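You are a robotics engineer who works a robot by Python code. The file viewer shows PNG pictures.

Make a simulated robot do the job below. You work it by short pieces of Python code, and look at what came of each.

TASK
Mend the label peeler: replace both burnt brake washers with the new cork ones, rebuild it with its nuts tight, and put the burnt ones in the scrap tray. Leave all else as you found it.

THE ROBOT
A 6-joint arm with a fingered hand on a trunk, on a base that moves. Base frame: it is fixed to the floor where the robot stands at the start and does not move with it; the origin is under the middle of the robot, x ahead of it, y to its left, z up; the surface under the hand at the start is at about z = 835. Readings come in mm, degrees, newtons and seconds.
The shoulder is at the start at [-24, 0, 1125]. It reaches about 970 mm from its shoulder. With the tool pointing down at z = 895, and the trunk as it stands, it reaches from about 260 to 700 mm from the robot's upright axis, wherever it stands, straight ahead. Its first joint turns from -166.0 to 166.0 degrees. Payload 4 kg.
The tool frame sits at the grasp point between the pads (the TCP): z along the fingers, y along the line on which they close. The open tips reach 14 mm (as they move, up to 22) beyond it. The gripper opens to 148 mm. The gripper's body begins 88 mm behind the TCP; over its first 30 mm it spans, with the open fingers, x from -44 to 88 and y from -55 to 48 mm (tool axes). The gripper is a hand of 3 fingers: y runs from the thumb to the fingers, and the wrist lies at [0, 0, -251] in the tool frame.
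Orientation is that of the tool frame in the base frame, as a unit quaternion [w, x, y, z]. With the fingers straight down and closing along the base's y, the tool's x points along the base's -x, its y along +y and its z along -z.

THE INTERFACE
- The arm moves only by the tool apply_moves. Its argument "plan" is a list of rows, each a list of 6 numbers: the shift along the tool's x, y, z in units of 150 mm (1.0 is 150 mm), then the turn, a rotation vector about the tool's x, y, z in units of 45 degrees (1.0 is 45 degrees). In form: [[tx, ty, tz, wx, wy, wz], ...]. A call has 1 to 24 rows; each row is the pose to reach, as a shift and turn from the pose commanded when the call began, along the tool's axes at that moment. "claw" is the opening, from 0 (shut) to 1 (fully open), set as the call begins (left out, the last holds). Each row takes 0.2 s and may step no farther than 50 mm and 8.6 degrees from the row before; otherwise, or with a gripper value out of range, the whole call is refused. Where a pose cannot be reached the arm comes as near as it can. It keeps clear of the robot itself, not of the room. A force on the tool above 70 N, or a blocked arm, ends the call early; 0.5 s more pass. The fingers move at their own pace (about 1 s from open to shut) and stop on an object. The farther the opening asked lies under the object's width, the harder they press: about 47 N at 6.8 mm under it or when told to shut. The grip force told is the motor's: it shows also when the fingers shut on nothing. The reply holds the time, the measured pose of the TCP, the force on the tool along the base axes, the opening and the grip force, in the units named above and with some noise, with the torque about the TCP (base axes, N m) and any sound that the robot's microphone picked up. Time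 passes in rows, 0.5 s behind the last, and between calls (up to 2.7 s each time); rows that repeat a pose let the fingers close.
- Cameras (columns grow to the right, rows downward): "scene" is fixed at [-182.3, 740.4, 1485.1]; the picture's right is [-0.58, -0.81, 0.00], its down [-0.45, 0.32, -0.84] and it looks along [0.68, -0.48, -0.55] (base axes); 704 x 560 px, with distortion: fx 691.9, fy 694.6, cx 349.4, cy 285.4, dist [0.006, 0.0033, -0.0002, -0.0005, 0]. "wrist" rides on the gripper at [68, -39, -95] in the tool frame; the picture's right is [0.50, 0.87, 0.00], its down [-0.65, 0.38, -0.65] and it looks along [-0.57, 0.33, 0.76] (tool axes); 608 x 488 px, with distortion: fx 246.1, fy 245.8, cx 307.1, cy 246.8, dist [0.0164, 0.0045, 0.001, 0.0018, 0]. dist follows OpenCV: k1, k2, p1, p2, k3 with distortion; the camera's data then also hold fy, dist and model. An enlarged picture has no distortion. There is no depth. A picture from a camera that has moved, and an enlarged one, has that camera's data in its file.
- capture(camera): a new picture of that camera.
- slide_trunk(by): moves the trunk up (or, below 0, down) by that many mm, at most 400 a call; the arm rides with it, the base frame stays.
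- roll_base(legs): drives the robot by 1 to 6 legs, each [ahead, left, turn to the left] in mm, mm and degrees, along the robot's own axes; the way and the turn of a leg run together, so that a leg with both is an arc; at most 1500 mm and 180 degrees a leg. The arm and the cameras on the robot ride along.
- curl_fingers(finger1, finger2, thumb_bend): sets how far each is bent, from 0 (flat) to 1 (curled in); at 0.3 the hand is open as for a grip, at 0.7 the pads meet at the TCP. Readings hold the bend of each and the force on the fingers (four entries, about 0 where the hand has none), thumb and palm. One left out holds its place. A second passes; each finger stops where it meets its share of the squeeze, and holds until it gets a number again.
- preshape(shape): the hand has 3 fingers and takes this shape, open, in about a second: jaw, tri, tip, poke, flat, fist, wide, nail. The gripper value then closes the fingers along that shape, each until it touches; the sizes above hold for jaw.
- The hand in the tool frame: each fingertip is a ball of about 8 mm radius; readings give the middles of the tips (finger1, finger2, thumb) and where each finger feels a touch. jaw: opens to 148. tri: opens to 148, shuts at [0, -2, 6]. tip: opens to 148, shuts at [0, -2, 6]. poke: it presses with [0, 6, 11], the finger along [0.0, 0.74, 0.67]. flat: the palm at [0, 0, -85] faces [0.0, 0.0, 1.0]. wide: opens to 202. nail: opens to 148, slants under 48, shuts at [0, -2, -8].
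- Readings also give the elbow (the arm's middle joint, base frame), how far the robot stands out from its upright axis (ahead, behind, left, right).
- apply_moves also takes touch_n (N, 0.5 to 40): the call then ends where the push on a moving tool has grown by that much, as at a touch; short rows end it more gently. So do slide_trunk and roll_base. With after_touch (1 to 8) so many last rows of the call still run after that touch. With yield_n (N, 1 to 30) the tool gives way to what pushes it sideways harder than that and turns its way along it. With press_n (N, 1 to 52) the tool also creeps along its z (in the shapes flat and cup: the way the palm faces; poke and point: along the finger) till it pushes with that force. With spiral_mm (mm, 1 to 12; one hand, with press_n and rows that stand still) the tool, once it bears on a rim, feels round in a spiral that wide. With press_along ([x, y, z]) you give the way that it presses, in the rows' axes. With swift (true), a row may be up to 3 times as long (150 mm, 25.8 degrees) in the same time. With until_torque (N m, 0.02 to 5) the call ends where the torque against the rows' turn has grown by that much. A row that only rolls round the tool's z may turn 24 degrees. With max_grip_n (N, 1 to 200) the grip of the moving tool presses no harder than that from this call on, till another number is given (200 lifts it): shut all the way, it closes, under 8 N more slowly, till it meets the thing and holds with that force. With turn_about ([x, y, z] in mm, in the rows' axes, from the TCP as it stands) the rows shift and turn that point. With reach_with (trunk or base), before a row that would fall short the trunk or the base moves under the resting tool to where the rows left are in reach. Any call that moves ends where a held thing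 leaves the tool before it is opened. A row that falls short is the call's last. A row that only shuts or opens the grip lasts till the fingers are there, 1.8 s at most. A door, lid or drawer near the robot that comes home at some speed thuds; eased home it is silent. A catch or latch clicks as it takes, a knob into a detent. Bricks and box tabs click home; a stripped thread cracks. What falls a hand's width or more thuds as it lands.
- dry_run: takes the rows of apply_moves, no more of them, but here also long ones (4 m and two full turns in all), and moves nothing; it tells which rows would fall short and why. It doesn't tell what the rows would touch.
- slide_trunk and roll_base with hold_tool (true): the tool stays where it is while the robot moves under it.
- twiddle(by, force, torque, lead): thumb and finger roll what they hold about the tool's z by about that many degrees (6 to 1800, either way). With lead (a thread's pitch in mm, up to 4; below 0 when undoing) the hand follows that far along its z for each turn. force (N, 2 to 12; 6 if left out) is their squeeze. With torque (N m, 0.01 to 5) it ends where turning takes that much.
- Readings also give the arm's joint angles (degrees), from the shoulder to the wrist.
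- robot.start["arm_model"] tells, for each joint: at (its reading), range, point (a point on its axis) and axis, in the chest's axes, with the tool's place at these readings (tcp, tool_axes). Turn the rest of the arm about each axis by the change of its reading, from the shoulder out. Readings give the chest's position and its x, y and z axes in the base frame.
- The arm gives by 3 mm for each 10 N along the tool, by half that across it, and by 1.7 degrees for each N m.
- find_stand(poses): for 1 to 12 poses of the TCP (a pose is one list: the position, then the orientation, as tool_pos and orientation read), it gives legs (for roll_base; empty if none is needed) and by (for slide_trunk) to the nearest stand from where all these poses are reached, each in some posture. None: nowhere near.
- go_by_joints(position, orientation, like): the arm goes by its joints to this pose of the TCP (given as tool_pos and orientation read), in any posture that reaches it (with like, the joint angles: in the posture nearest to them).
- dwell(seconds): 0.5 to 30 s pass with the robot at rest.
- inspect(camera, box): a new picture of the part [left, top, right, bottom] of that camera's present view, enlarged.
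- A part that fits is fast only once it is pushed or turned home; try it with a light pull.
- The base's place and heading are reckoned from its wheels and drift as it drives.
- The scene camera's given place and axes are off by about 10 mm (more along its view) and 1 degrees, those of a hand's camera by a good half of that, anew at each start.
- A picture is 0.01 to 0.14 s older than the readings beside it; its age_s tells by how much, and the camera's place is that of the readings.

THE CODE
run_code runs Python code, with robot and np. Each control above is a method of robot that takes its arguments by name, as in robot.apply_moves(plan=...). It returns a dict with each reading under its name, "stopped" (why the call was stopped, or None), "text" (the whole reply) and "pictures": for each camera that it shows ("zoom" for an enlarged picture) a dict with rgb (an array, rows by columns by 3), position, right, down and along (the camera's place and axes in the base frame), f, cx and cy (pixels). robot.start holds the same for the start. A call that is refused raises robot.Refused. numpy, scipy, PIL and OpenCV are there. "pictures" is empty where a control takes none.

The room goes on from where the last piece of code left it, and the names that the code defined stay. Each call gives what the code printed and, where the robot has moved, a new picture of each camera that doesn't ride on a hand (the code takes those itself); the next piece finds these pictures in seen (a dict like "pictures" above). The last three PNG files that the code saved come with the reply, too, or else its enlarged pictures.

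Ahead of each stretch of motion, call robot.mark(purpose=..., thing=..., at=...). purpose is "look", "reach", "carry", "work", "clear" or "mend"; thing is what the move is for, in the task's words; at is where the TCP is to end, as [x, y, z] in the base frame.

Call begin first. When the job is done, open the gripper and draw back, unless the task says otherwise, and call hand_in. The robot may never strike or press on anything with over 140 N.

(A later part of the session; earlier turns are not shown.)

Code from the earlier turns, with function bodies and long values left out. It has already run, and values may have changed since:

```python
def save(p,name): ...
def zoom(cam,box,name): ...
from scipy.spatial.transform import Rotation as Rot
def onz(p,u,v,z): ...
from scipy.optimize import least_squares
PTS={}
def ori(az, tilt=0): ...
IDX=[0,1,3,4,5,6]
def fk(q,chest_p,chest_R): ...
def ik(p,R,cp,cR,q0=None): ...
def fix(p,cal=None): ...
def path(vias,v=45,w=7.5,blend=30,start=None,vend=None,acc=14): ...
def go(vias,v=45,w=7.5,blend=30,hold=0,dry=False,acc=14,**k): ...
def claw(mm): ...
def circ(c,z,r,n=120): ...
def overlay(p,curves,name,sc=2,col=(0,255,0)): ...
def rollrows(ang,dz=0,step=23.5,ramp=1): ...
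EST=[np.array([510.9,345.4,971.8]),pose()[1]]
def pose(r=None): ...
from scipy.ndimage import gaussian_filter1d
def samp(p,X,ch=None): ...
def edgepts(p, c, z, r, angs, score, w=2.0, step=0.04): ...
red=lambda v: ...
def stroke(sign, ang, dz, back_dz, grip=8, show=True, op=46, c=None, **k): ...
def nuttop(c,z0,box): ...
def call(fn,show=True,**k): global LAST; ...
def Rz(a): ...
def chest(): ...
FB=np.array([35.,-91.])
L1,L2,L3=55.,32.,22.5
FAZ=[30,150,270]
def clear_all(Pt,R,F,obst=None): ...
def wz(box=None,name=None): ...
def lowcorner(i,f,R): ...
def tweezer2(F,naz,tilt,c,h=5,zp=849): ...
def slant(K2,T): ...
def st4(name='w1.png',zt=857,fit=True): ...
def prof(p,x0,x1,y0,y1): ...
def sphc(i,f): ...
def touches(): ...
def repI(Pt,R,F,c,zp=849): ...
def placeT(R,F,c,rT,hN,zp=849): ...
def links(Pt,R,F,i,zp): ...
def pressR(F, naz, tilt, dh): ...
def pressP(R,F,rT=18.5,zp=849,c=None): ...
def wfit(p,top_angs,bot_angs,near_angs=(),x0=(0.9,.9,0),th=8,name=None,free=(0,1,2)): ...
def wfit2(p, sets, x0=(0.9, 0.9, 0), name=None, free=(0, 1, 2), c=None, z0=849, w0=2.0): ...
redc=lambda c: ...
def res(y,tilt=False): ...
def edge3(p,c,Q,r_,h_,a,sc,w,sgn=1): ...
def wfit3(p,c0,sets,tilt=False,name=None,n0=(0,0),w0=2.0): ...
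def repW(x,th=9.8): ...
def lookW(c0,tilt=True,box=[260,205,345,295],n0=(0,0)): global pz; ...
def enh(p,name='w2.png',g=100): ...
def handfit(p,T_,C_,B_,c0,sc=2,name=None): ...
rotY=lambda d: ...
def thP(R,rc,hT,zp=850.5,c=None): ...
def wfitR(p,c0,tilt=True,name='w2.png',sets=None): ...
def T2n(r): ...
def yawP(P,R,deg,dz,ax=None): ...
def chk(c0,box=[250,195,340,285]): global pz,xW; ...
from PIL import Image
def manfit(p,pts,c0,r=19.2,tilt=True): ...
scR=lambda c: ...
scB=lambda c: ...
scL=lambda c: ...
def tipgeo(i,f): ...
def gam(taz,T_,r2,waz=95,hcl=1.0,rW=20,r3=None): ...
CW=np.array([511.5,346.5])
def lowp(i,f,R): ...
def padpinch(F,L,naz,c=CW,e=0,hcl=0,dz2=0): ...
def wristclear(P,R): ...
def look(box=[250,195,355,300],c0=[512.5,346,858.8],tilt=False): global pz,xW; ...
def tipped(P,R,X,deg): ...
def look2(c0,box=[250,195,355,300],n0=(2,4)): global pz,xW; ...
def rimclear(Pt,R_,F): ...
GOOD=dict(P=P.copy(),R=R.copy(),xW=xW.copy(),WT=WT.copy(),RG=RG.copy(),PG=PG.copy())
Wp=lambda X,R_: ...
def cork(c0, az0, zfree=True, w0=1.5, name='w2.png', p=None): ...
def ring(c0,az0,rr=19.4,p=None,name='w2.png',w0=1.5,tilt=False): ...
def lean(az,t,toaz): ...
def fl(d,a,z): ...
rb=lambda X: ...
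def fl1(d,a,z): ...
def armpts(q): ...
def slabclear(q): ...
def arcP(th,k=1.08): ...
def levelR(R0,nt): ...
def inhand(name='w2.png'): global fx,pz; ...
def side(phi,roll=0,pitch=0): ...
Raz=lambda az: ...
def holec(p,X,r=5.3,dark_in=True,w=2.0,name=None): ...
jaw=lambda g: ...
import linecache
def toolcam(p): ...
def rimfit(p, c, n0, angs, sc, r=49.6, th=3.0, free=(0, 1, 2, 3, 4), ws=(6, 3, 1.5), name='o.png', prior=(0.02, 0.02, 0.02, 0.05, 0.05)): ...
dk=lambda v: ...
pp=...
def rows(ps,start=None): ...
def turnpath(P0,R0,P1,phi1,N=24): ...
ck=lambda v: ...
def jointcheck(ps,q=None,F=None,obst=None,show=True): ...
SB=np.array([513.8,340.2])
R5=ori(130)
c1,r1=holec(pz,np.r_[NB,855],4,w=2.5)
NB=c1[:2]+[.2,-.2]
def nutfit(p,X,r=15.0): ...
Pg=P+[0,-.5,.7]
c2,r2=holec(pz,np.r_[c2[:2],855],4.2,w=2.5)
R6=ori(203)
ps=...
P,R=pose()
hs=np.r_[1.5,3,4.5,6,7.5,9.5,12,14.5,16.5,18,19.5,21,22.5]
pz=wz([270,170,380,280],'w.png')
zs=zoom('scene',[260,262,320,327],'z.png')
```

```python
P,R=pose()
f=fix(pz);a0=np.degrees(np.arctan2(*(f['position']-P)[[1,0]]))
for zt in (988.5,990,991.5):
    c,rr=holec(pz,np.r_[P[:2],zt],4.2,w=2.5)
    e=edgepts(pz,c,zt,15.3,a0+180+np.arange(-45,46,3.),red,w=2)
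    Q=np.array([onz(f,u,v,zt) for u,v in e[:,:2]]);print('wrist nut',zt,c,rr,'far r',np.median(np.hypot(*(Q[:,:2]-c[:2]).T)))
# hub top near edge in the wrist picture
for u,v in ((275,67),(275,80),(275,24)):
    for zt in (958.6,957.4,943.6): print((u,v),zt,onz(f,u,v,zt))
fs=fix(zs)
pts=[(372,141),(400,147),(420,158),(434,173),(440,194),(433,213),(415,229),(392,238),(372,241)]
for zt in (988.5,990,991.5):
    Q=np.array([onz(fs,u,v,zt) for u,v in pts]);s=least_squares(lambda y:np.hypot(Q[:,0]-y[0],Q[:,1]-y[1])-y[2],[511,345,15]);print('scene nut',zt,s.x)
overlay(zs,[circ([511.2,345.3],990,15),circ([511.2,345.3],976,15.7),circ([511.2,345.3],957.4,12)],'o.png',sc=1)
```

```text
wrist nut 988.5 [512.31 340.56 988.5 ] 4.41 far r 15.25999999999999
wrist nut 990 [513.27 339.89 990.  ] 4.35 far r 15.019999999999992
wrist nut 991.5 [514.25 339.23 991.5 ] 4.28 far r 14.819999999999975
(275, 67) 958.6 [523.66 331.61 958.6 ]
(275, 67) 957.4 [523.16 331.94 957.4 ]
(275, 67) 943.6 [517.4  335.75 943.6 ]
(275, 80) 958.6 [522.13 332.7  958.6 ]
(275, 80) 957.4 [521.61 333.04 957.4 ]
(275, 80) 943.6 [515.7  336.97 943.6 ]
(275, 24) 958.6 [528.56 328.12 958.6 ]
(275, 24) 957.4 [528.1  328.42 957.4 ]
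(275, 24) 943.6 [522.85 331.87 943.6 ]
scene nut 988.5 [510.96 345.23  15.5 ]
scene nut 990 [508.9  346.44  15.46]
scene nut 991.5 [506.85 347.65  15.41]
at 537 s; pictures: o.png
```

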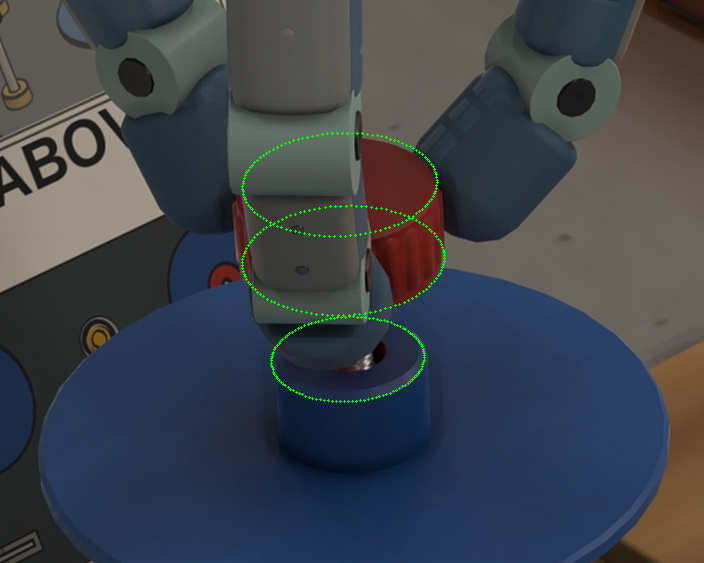

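```python
P,R=pose();T_=P[:2]+[.7,-1.2]
hs=np.r_[-.4,0,1.2,2.6,4.5,7,9.5,11.5,13,14.5,16,17.5]
r=call('apply_moves',plan=rows([(np.r_[T_,P[2]-h],R6) for h in hs]),touch_n=3)
pz=wz([270,170,380,280],'w.png')
zs=zoom('scene',[260,262,320,327],'z.png')
```

```text
t 540.3 pos [513.4 339.9 980.7] az -157.0 z [    2.     3. -1000.] F [-0.1, 0.0, 0.7] T [0.03, -0.02, -0.03] gap 28.0 grip 8.2 stop stopped in row 12: the force on the tool changed by as much as was asked; the commanded po
   tips [[18.5, 10.6, 5.1], [-19.2, 10.4, 4.4], [-0.4, -21.0, 5.8]] bend [0.63, 0.63, 0.63] ff [6.7, 6.7, 0.0, 0.0, 7.1, 0.0] q [-29.3, 38.0, 0.0, 73.9, -4.2, 61.3, -163.8]
   >> touch: [[13.5, 7.0, 5.1], [-13.2, 8.1, 4.9], [-0.8, -14.9, 4.4]]
   est [513.4 339.9 980.7] innov None
at 540 s; pictures: scene, w.png, z.png
```

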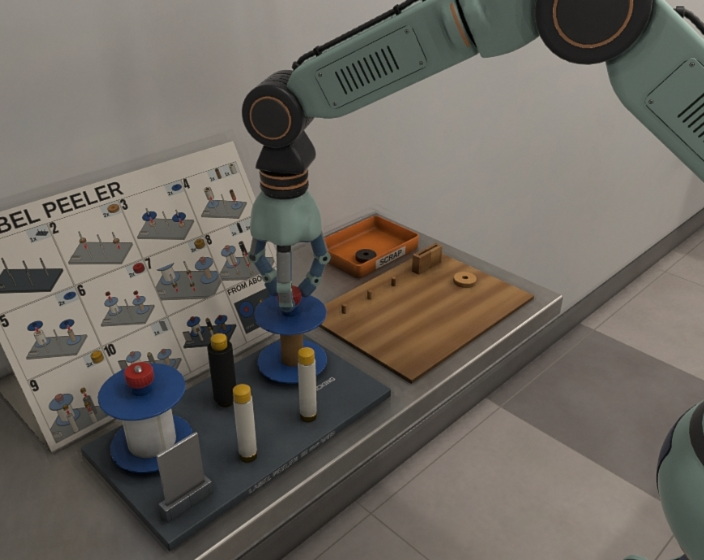

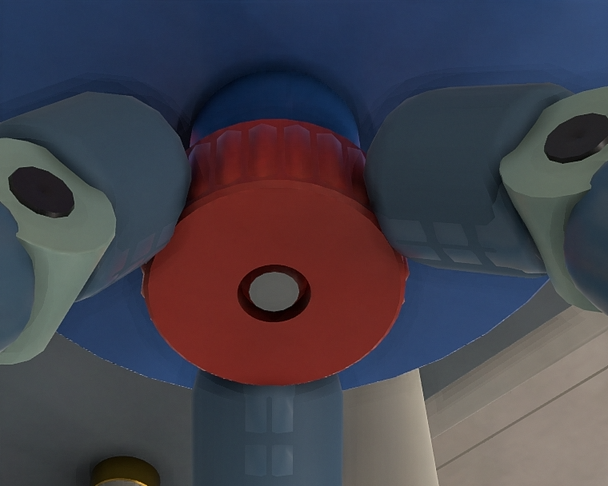

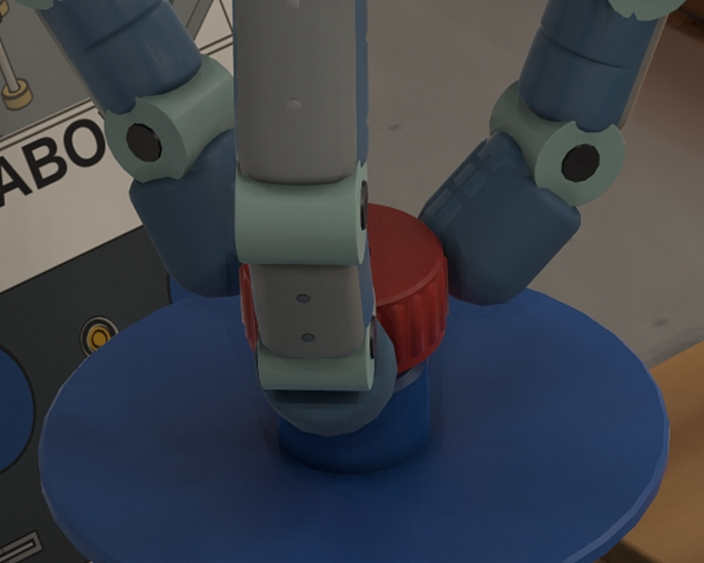

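```python
robot.mark(purpose='work',thing='nut of the backing reel',at=[float(EST[0][0]),float(EST[0][1]),974.])
pl=[[0,0,.6/150,0,0,0]]+[[w[0],w[1],w[2]+.8/150]+w[3:] for w in rollrows(330,dz=1.6)]
r=call('apply_moves',plan=pl+[pl[-1]],until_torque=.25)
pz=wz([270,170,380,280],'w.png')
zs=zoom('scene',[260,262,320,327],'z.png')
```

```text
t 544.1 pos [515.3 338.9 977.4] az -127.2 z [   -4.     1. -1000.] F [0.8, 1.1, 2.4] T [0.03, 0.02, 0.03] gap 28.3 grip 7.9 stop 
   tips [[18.5, 10.6, 5.1], [-19.2, 10.4, 4.4], [-0.4, -21.0, 5.8]] bend [0.63, 0.63, 0.62] ff [6.4, 6.6, 0.0, 0.0, 8.5, 0.0] q [-29.2, 38.3, 0.0, 73.5, -4.1, 61.6, 166.4]
   >> touch: [[14.4, 5.9, 5.1], [-13.0, 8.1, 5.1], [-1.1, -15.1, 5.2]]
   est [514.73 339.2  977.67] innov [ 1.89 -1.01 -0.9 ]
at 544 s; pictures: scene, w.png, z.png
```

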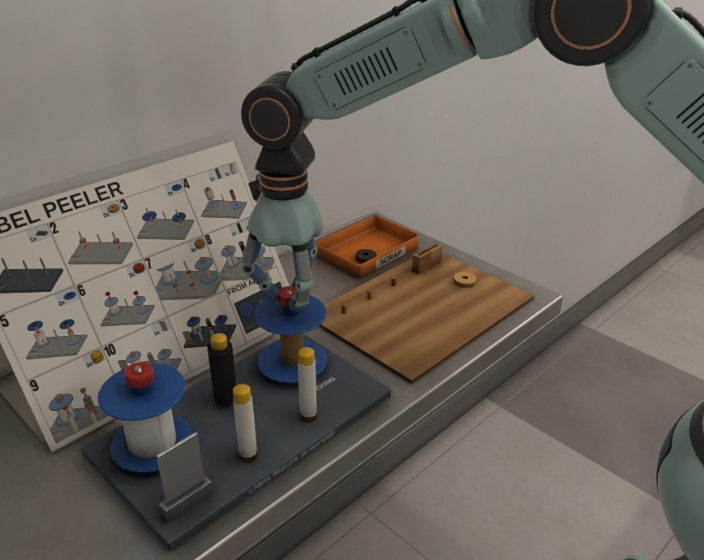

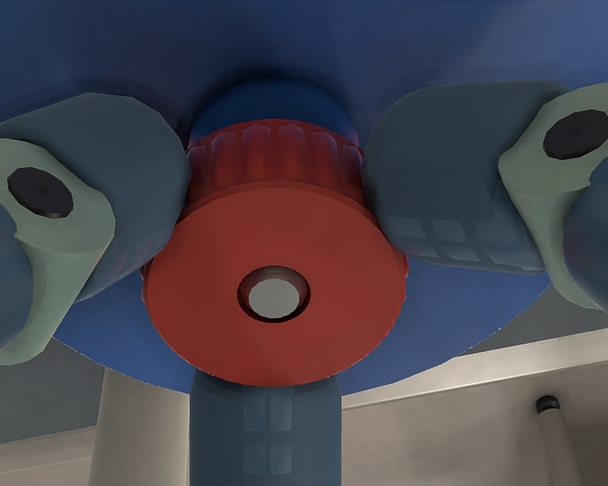

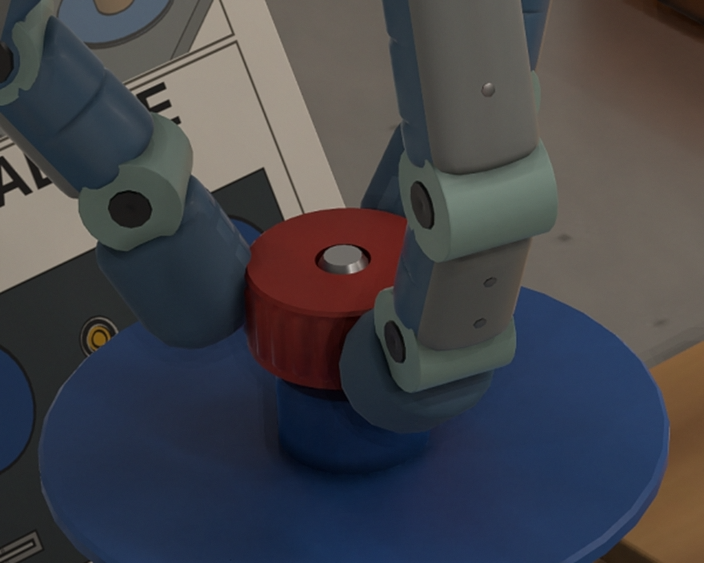

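```python
CS=np.array([511.2,345.3])
print(nuttop(CS,975,[260,270,320,320])[0])
for i in range(3):
    r=stroke(1,330,1.15,2.0 if i==0 else 0,c=(514.2,339.6),until_torque=.15)
    z,pp=nuttop(CS,974.5-1.15*i,[260,270,320,320]);print(i,'nut top',z)
    if r['stopped']: break
save(pp,'z.png');pz=wz([270,170,380,280],'w.png')
```

```text
Traceback (most recent call last):
  File "code360", line 2, in <module>
    print(nuttop(CS,975,[260,270,320,320])[0])
          ~~~~~~^^^^^^^^^^^^^^^^^^^^^^^^^^
  File "code40", line 3, in nuttop
    p=robot.inspect(camera='scene',box=box)['pictures']['zoom'];f=fix(p);a0=np.degrees(np.arctan2(*(f['position']-c)[[1,0]]))
                                                                                                    ~~~~~~~~~~~~~^~
ValueError: operands could not be broadcast together with shapes (3,) (2,)
at 544 s; pictures: 1067_zoom.png
```

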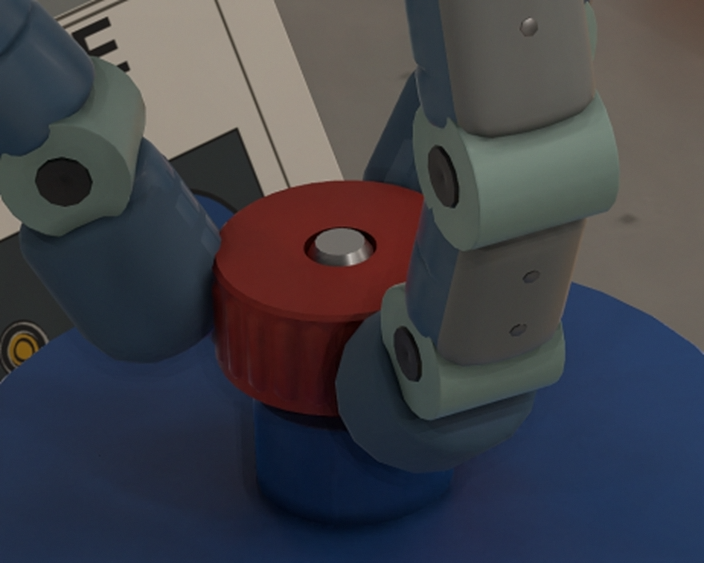

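```python
CS=np.array([511.2,345.3,976.])
print(nuttop(CS,975,[260,270,320,320])[0])
for i in range(3):
    r=stroke(1,330,1.15,2.0 if i==0 else 0,c=(514.2,339.6),until_torque=.15)
    z,pp=nuttop(CS,974.5-1.15*i,[260,270,320,320]);print(i,'nut top',z)
    if r['stopped']: break
save(pp,'z.png');pz=wz([270,170,380,280],'w.png')
```

```text
975.66
t 548.6 553.3 pos [513.3, 340.0, 973.6] est [513.63 339.75 973.78] F [0.3, 0.3, 0.2] None T [0.03, 0.01, 0.03] tips [[19.3, 10.7, 6.0], [-18.6, 10.5, 5.9], [0.7, -20.7, 6.4]] ff [4.0, 5.6, 0.1, 0.0, 4.7, 0.0] j 166.4 None []
0 nut top 974.54
t 558.0 562.7 pos [514.3, 339.6, 973.0] est [513.98 339.68 972.78] F [-0.3, 0.1, 0.9] None T [-0.02, 0.01, -0.03] tips [[17.2, 9.6, 5.2], [-19.2, 9.8, 6.1], [-0.2, -20.5, 6.1]] ff [5.0, 6.0, 0.0, 0.0, 6.1, 0.0] j 166.0 None []
1 nut top 973.4
t 567.3 572.1 pos [514.9, 341.2, 971.8] est [514.65 340.76 971.7 ] F [0.2, 0.7, -0.4] None T [0.04, 0.01, 0.03] tips [[17.4, 11.1, 5.5], [-18.0, 10.0, 4.9], [-0.4, -19.7, 6.3]] ff [6.4, 6.6, 0.1, 0.1, 8.1, 0.0] j 166.2 None []
2 nut top 972.26
at 572 s; pictures: scene, z.png, w.png
```

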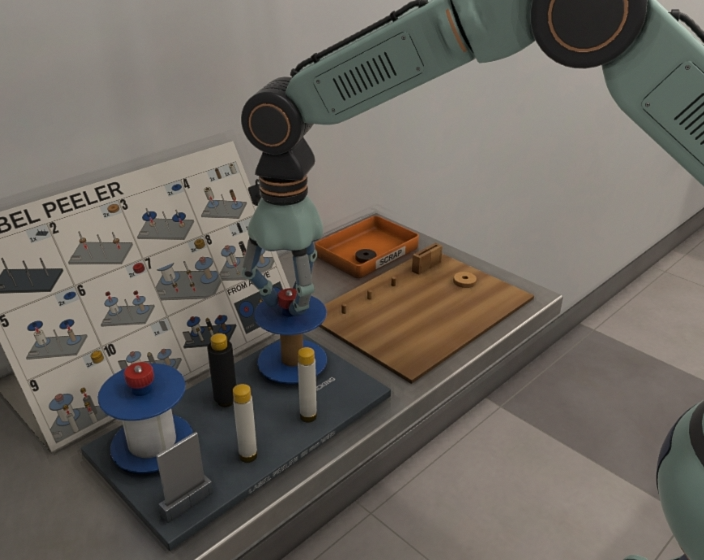

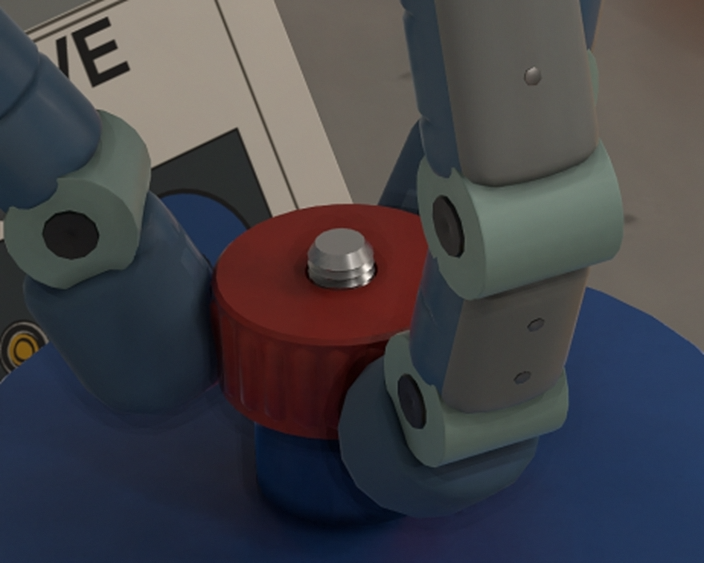

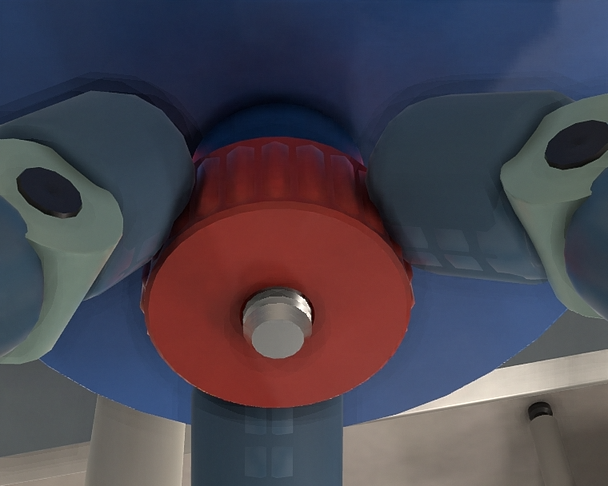

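```python
P,R=pose();c=np.array([514.2,339.9])
r1=call('apply_moves',show=False,plan=[[0]*6]+rollrows(-240,dz=0),claw=claw(44))
P,R=pose();d=R.T@np.r_[c-P[:2],0]/150
pl=[[float(d[0]),float(d[1]),0,0,0,0]]*3+[[float(d[0]),float(d[1])]+w[2:] for w in rollrows(225,dz=.7,step=12)]
print(len(pl))
r=call('apply_moves',plan=pl,claw=0,max_grip_n=22,until_torque=.3)
print(r['stopped'])
z,pp=nuttop(CS,972,[260,270,320,320]);print('nut top',z);save(pp,'z.png');pz=wz([270,170,380,280],'w.png')
```

```text
23
t 582.3 pos [512.5 339.2 970.2] az -85.5 z [    0.    -2. -1000.] F [0.3, -0.6, 0.0] T [-0.01, -0.03, 0.24] gap 28.6 grip 21.8 stop stopped in row 21: the torque grew by the amount asked; the commanded pose is now the meas
   tips [[16.4, 8.6, 5.2], [-17.3, 9.6, 4.6], [0.3, -19.6, 5.2]] bend [0.64, 0.64, 0.62] ff [20.3, 21.1, 0.1, 0.0, 21.0, 0.1] q [-29.3, 38.6, 0.0, 74.2, -4.4, 60.5, 125.1]
   >> touch: [[12.8, 7.8, 5.2], [-13.5, 7.3, 4.4], [1.3, -15.3, 4.5]]
   est [512.5 339.2 970.2] innov None
stopped in row 21: the torque grew by the amount asked; the commanded pose is now the measured one
nut top 971.87
at 582 s; pictures: scene, z.png, w.png
```

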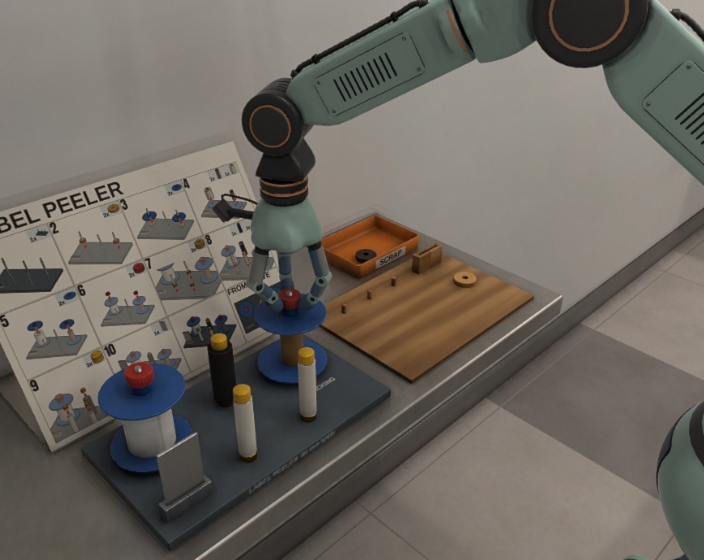

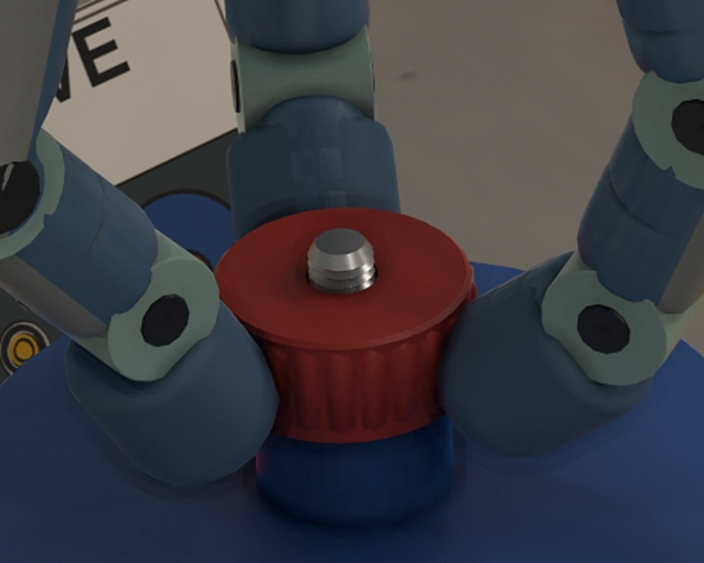

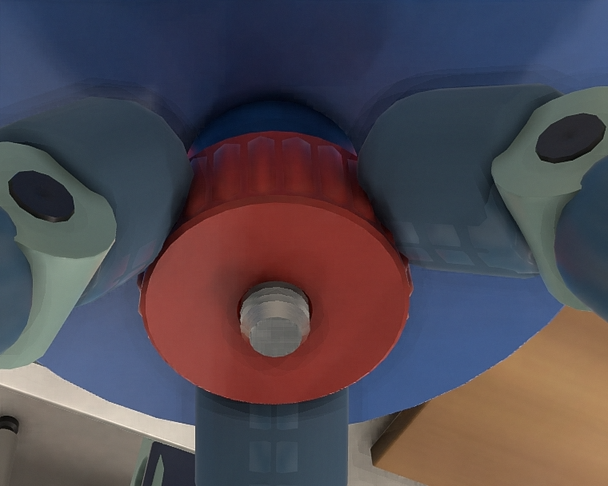

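```python
def phase(p,c,ztop,N=24,span=22,rad=15.7):
    f=fix(p);a0=np.degrees(np.arctan2(*(f['position'][:2]-c[:2])[[1,0]]));az=np.arange(a0-span,a0+span,.25)
    s=np.mean([samp(p,np.stack([c[0]+rad*np.cos(np.radians(az)),c[1]+rad*np.sin(np.radians(az)),np.full(len(az),z)],1)).sum(1) for z in np.linspace(ztop-4,ztop-11,20)],0)
    s=s-gaussian_filter1d(s,30);h=np.hanning(len(s))
    return [(M,round(float(np.degrees(np.angle(np.sum(s*h*np.exp(1j*M*np.radians(az-a0)))))/M),1),round(abs(np.sum(s*h*np.exp(1j*M*np.radians(az)))))) for M in (20,24,28,30)]
ppa=pp;print(phase(pp,CS,971.9))
r=call('apply_moves',plan=[[0,0,0,0,0,a/45] for a in (2,4,6,8,10,12,14)],until_torque=.22)
print(r['stopped'])
z,pp=nuttop(CS,972,[260,270,320,320]);print('nut top',z,phase(pp,CS,971.9));save(pp,'z.png');pz=wz([270,170,380,280],'w.png')
```

```text
[(20, -1.2, 149), (24, -1.7, 271), (28, -1.8, 330), (30, -1.8, 321)]
t 584.6 pos [512.4 339.1 970.4] az -99.3 z [    2.    -6. -1000.] F [1.5, 2.6, -0.1] T [0.03, -0.02, 0.38] gap 28.6 grip 22.0 stop 
   tips [[18.0, 8.7, 4.9], [-17.3, 9.6, 4.6], [0.3, -19.6, 5.2]] bend [0.64, 0.64, 0.62] ff [20.6, 20.0, 0.0, 0.0, 22.3, 0.0] q [-29.4, 38.6, 0.0, 74.2, -4.7, 60.7, 139.1]
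   >> touch: [[12.7, 7.2, 4.9], [-13.1, 7.2, 5.5], [1.0, -15.6, 6.1]]
   est [512.5 339.2 970.2] innov [-0.1 -0.1  0.2]
None
nut top 971.91 [(20, -1.5, 132), (24, -0.6, 233), (28, -0.3, 269), (30, -0.2, 253)]
at 585 s; pictures: scene, z.png, w.png
```

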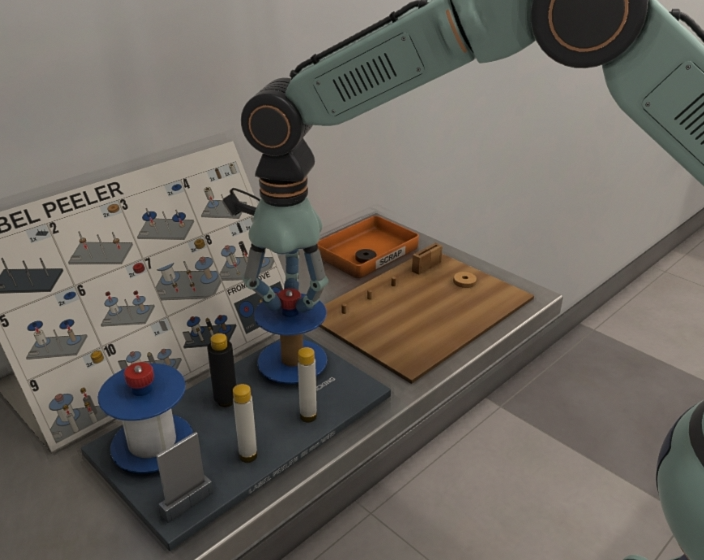

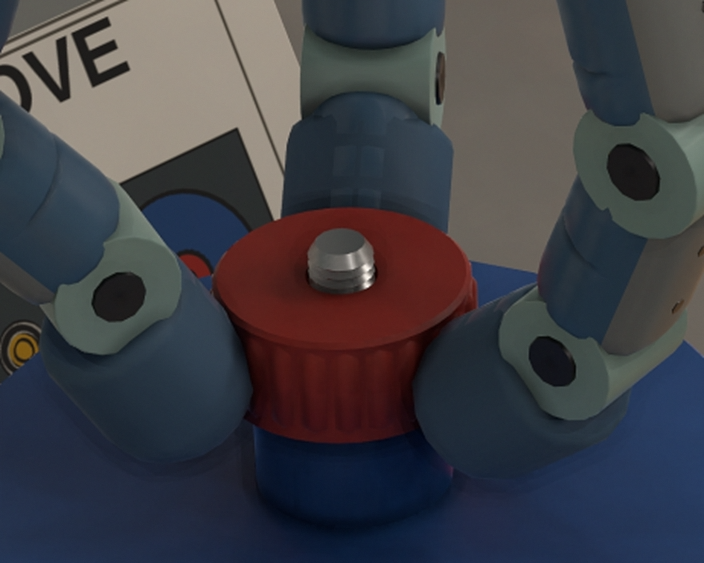

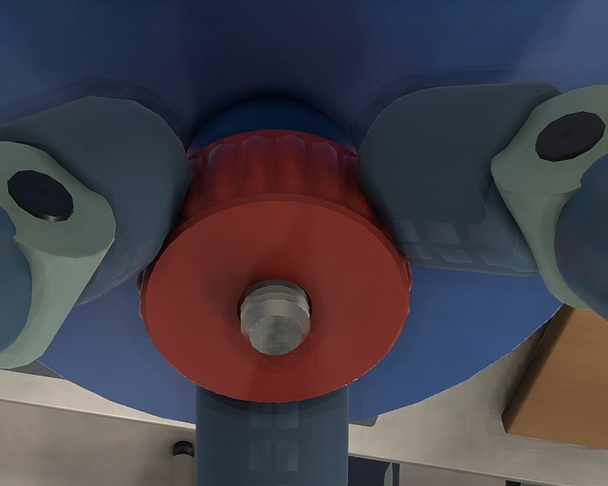

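```python
def strip(p,c,ztop,span=60,rad=15.7):
    f=fix(p);a0=np.degrees(np.arctan2(*(f['position'][:2]-c[:2])[[1,0]]));az=np.arange(a0-span,a0+span,.125)
    o=np.array([samp(p,np.stack([c[0]+rad*np.cos(np.radians(az)),c[1]+rad*np.sin(np.radians(az)),np.full(len(az),z)],1))[:,0] for z in np.linspace(ztop+1,ztop-15,110)])
    return np.clip((o-25)*3.2,0,255).astype(np.uint8)
cw,_=holec(pz,np.r_[EST[0][:2],971.9],4.3,w=1)
Image.fromarray(np.vstack([strip(ppa,CS,971.9),strip(pp,CS,971.9),strip(pz,np.r_[513.6,339.6],971.9)])).save('a.png')
im=Image.fromarray(pz['rgb']).crop((150,110,400,230)).resize((1000,480),Image.BICUBIC);Image.fromarray(np.clip(np.array(im)*2.2,0,255).astype(np.uint8)).save('b.png')
import glob;print(sorted(glob.glob('*.png'))[-30:])
```

```text
['a.png', 'b.png', 'c.png', 'o.png', 'o2.png', 'o3.png', 's.png', 's0.png', 's1.png', 's2.png', 'w.png', 'w0.png', 'w1.png', 'w2.png', 'z.png']
at 585 s; pictures: a.png, b.png
```

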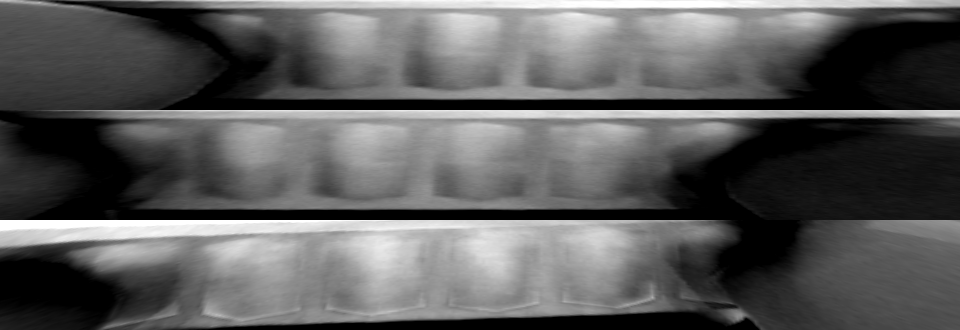

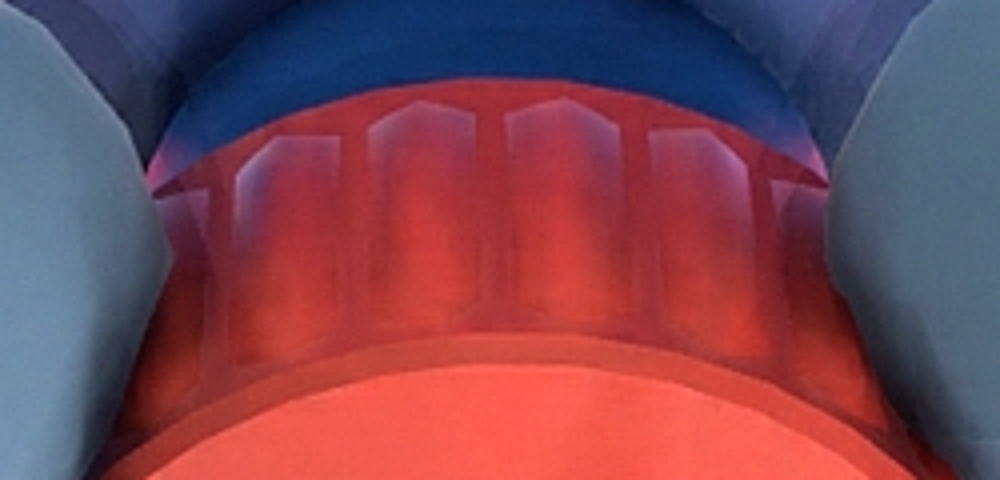

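```python
ppa=pp
P,R=pose();d=R.T@np.array([.6,1.0,0])/150
r=call('apply_moves',plan=[[float(d[0]),float(d[1]),0,0,0,a/45] for a in np.arange(3,27.1,3)],until_torque=.18)
print(r['stopped'],[l for l in r['text'].split('\n') if 'sound' in l])
z,pp=nuttop(CS,972,[260,270,320,320]);print('nut top',z);save(pp,'z.png')
Image.fromarray(np.vstack([strip(ppa,CS,971.9),strip(pp,CS,971.9)])).save('a.png')
```

```text
t 586.9 pos [512.7 339.4 970.2] az -126.1 z [    1.    -4. -1000.] F [-1.6, -2.1, -0.1] T [-0.01, -0.01, 0.52] gap 28.6 grip 22.2 stop 
   tips [[16.9, 10.3, 4.5], [-17.3, 9.6, 4.6], [0.3, -19.6, 5.2]] bend [0.64, 0.64, 0.62] ff [21.9, 22.1, 0.0, 0.1, 20.7, 0.0] q [-29.4, 38.9, 0.0, 73.7, -4.7, 61.0, 165.8]
   >> touch: [[12.5, 8.2, 5.1], [-14.0, 6.8, 5.2], [1.1, -14.5, 5.0]]
   est [513.1 340.2 970.2] innov [-0.4 -0.8  0. ]
None []
nut top 971.67
at 587 s; pictures: scene, z.png, a.png
```

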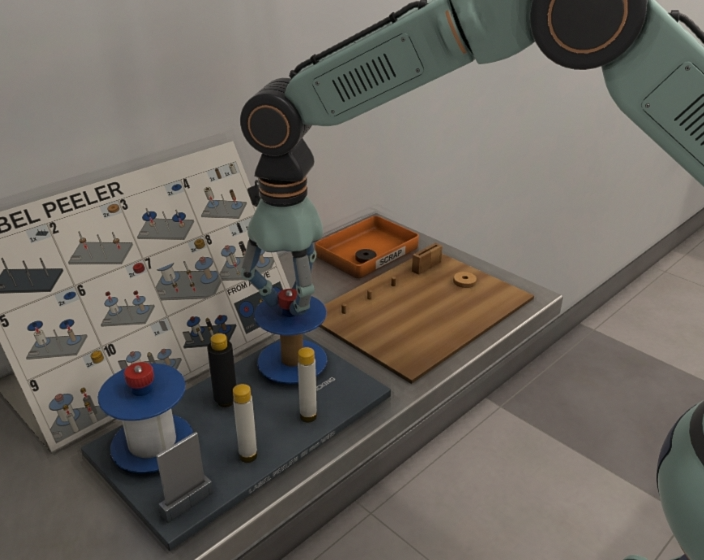

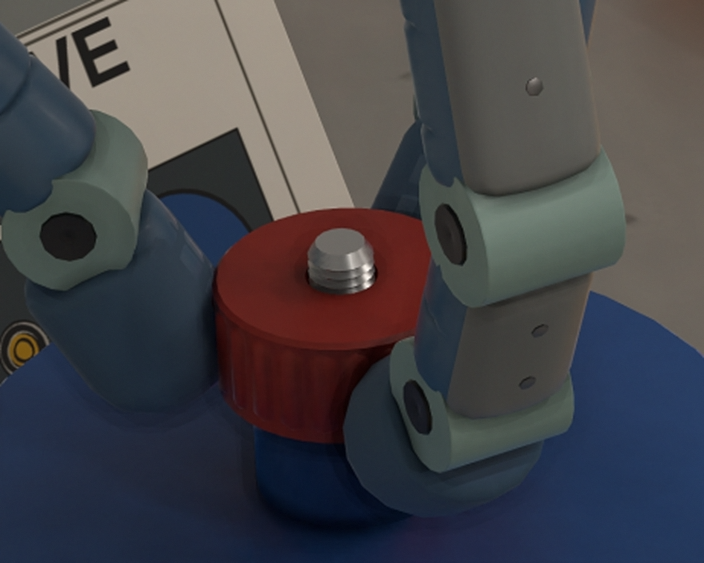

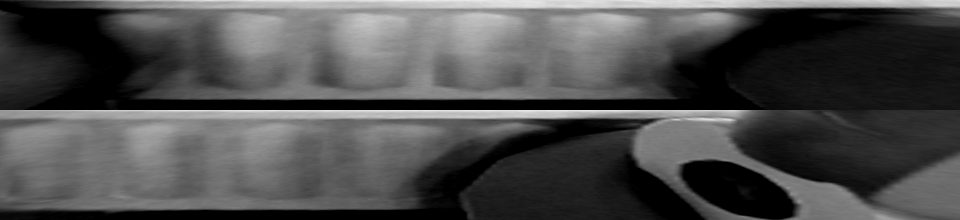

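```python
ks=sorted([k for k in linecache.cache if k.startswith('code')],key=lambda k:int(k[4:]))
out=[]
for k in ks:
    s=''.join(linecache.cache[k][2])
    if 50<int(k[4:])<100 and ('curl_fingers' in s or 'pinchR' in s): out.append('# '+k+'\n'+s[:1100])
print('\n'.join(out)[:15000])
```

```text
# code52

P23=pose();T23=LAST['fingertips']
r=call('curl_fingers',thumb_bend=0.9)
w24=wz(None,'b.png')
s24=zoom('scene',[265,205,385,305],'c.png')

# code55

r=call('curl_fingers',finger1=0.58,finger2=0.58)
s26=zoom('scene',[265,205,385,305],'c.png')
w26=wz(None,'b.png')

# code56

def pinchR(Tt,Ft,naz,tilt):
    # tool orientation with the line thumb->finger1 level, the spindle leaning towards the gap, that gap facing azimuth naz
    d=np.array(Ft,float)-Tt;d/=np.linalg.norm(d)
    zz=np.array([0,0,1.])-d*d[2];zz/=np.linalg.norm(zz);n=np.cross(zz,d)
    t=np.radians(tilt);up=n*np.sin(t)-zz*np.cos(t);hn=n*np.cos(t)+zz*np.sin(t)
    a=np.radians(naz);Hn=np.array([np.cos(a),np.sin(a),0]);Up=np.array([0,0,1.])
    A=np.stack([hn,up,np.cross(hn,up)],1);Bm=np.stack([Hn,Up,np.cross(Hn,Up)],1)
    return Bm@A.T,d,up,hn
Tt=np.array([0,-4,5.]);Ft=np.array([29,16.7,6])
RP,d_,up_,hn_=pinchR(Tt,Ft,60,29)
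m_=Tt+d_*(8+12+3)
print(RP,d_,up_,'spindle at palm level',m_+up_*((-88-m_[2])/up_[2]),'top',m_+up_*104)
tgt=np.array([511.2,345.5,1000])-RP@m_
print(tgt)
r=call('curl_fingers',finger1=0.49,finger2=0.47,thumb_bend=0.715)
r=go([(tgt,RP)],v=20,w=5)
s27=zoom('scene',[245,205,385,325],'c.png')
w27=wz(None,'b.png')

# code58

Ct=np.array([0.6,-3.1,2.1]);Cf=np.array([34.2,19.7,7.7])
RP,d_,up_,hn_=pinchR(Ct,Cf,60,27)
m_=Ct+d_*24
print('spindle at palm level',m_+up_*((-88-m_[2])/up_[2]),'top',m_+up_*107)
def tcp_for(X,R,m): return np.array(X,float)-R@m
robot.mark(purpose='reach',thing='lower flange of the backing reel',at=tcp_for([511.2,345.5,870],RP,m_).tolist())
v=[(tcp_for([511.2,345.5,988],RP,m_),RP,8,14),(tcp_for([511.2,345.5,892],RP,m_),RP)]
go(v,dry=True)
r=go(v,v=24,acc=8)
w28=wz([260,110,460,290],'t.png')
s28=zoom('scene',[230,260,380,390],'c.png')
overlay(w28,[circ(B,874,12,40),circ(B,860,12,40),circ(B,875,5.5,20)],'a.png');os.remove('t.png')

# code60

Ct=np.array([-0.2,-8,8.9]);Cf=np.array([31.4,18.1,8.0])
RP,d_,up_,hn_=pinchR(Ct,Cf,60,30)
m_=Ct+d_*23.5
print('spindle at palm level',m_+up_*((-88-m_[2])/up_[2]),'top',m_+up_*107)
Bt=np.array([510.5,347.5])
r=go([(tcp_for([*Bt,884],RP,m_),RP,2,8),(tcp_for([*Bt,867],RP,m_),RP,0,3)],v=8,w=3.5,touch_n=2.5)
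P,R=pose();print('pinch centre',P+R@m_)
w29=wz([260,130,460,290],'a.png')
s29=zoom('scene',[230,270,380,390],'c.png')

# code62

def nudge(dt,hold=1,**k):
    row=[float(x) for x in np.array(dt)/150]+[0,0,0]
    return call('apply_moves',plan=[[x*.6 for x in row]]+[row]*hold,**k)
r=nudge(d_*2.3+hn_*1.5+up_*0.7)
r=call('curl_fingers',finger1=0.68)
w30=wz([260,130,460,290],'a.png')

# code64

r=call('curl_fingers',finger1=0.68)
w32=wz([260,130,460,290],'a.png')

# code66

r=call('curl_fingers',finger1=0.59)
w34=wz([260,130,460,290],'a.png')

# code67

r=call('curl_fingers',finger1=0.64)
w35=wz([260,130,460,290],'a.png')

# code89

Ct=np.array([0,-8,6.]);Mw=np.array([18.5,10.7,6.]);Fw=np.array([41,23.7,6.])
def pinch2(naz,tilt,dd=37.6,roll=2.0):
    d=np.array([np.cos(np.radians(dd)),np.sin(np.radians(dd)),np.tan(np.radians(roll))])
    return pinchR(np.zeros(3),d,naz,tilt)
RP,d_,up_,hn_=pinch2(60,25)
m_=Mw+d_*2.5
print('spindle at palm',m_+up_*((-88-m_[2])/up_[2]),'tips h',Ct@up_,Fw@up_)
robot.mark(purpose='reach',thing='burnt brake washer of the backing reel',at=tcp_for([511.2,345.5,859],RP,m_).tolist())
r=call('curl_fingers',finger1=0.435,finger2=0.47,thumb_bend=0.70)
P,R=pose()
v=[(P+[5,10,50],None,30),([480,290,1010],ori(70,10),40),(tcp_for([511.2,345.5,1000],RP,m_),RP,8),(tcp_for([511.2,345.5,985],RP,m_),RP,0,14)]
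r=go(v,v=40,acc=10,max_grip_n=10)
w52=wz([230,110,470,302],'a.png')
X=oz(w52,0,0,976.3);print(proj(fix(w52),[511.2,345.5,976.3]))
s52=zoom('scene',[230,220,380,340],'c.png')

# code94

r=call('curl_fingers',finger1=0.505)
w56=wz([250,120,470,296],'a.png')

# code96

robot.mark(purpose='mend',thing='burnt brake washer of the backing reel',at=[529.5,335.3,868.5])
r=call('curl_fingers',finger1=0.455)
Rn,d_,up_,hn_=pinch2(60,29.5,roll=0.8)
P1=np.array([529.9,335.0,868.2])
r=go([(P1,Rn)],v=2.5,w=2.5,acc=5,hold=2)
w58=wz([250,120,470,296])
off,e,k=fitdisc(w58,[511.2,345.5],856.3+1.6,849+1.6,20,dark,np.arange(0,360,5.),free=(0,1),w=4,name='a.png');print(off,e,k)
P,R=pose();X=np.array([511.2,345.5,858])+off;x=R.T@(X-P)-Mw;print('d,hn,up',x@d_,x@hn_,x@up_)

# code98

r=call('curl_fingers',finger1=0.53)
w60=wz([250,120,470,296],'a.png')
at 587 s; pictures: none, as the robot has not moved
```

```python
cp,cR=chest();hd=np.radians(8.2);Lf=np.array([-np.sin(hd),np.cos(hd),0])
SA0=np.array([476.1,572.2])+[2.6,-5.3]
def washer_pose(naz,c):
    Q=Rz(naz-88);return np.r_[c,0]+Q@(GOOD['PG']-np.r_[CW,0]),Q@GOOD['RG']
def iks2(p,R_,cp,cR):
    out=[]
    for s5,s6 in ((0,50),(70,60),(-70,60)):
        for s7 in (-120,0,120):
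            q,e=ik(np.array(p,float),R_,cp,cR,np.array([0,40,0,100,s5,s6,s7],float))
            if e<1 and q[5]>0 and not any(np.abs(q-o).max()<2 for o in out): out.append(q)
    return [np.round(o).astype(int).tolist() for o in out]
print(FAZ,FB,L1,L2,L3)
for sh in (230,260,293):
    c=cp+Lf*sh;print('shift',sh)
    print(' nutA',iks2([*SA0,972],ori(0),c,cR),iks2([*SA0,1085],ori(0),c,cR))
    print(' board',iks2([472,-29,857],ori(0),c,cR),iks2([542,-34,842],ori(36),c,cR))
    for naz in (280,300,320): print(' washer',naz,iks2(*washer_pose(naz,SA0),c,cR))
```

```text
[30, 150, 270] [ 35. -91.] 55.0 32.0 22.5
shift 230
 nutA [[-29, 38, 0, 75, -4, 60, 40]] [[-30, 33, 0, 66, -4, 75, 39]]
 board [[34, 39, 0, 97, 7, 38, -31]] [[31, 48, 0, 80, 6, 46, -63]]
 washer 280 []
 washer 300 []
 washer 320 []
shift 260
 nutA [[-27, 36, 0, 79, -4, 59, 37]] [[-27, 30, 0, 70, -4, 73, 37]]
 board [[37, 41, 0, 93, 7, 40, -33]] [[34, 50, 0, 75, 6, 48, -65]]
 washer 280 []
 washer 300 []
 washer 320 []
shift 293
 nutA [[-24, 34, 0, 83, -4, 57, 34]] [[-24, 27, 0, 74, -3, 72, 34]]
 board [[39, 44, 0, 88, 7, 43, -36]] [[36, 53, 0, 69, 6, 51, -67]]
 washer 280 []
 washer 300 []
 washer 320 [[-42, 51, 0, 88, -68, 62, -171]]
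at 587 s; pictures: none, as the robot has not moved
```

```python
def ikfree(p,R_,cp,cR,q0):
    q0=np.array(q0,float)
    def f(x):
        q=q0.copy();q[IDX]=x;a,B_=fk(q,cp,cR);return np.r_[a-p,300*Rot.from_matrix(B_@R_.T).as_rotvec()]
    s=least_squares(f,q0[IDX]);q=q0.copy();q[IDX]=s.x;return q,np.linalg.norm(s.fun)
oA=np.array([2.6,-5.3])
OBA=[(np.array(c)+oA,zt,r) for c,zt,r in [((407,379),956,12),((392,477),956,12),((498,454),956,15),((374,549),947,4),((371.3,565),947,4),((368.7,580),947,4),((366,596),947,4)]]
Fg2=[(45,5.6,31),(41,7,33),(21,7,32)]
for naz in range(250,331,10):
    Pw,Rw=washer_pose(naz,SA0);cam=Pw+Rw@[68,-39,-95]
    s=''
    for sh in (230,293,340):
        q,e=ikfree(Pw,Rw,cp+Lf*sh,cR,[-40,50,0,88,-68,62,-171]);s+=' %s %.0f'%(np.round(q).astype(int).tolist(),e)
    print(naz,s,'clear',min(clear_all(Pw,Rw,Fg2,OBA)),'cam ahead of A',round((cam[:2]-SA0)@[.99,.143]),round(cam[2]))
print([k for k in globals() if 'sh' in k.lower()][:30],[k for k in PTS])
print({k:np.round(v,1) for k,v in PTS.items()})
```

```text
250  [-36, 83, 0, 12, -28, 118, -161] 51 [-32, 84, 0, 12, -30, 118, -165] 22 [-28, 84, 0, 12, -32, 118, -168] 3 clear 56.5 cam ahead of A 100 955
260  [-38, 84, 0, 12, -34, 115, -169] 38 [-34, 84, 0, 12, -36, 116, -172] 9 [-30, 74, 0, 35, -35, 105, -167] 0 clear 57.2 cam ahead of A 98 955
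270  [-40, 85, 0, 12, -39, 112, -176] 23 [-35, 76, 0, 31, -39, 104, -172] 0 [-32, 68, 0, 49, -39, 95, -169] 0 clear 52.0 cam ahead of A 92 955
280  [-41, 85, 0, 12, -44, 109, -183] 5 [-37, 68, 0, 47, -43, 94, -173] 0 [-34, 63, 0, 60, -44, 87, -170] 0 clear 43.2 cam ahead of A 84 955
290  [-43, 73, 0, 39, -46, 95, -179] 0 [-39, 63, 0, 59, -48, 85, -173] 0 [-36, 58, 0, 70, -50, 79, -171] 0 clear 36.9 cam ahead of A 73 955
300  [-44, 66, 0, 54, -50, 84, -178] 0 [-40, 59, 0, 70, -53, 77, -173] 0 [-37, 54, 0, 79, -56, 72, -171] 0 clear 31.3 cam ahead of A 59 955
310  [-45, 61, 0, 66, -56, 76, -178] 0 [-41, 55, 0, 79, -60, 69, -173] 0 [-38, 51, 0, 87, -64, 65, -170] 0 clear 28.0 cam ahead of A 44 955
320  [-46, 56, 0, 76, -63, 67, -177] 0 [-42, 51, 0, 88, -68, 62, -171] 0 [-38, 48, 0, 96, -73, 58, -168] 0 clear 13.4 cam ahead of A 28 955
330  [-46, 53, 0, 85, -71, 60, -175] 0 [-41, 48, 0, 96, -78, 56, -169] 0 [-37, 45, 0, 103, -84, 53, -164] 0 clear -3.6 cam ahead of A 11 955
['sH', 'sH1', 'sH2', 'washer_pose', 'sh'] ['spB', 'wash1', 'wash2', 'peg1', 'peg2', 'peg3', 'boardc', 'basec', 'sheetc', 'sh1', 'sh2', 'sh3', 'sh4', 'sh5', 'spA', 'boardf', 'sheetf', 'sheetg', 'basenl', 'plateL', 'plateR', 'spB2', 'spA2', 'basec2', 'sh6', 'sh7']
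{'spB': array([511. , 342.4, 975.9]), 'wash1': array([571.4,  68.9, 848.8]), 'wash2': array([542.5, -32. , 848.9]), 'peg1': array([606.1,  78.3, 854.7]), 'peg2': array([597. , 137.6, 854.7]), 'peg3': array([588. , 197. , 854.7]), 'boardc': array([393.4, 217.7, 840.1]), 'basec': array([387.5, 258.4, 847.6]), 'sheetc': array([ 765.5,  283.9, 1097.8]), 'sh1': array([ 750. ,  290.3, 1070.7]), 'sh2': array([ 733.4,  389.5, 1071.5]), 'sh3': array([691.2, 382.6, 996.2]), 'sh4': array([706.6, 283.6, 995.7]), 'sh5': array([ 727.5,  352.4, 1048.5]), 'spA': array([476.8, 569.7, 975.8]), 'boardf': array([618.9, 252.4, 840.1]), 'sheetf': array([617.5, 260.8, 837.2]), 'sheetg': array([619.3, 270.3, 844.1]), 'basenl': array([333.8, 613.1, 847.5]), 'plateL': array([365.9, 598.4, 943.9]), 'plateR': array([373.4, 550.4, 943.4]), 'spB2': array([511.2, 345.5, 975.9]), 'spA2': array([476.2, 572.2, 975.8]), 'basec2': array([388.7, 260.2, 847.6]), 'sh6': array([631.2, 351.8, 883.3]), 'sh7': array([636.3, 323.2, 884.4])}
at 587 s; pictures: none, as the robot has not moved
```

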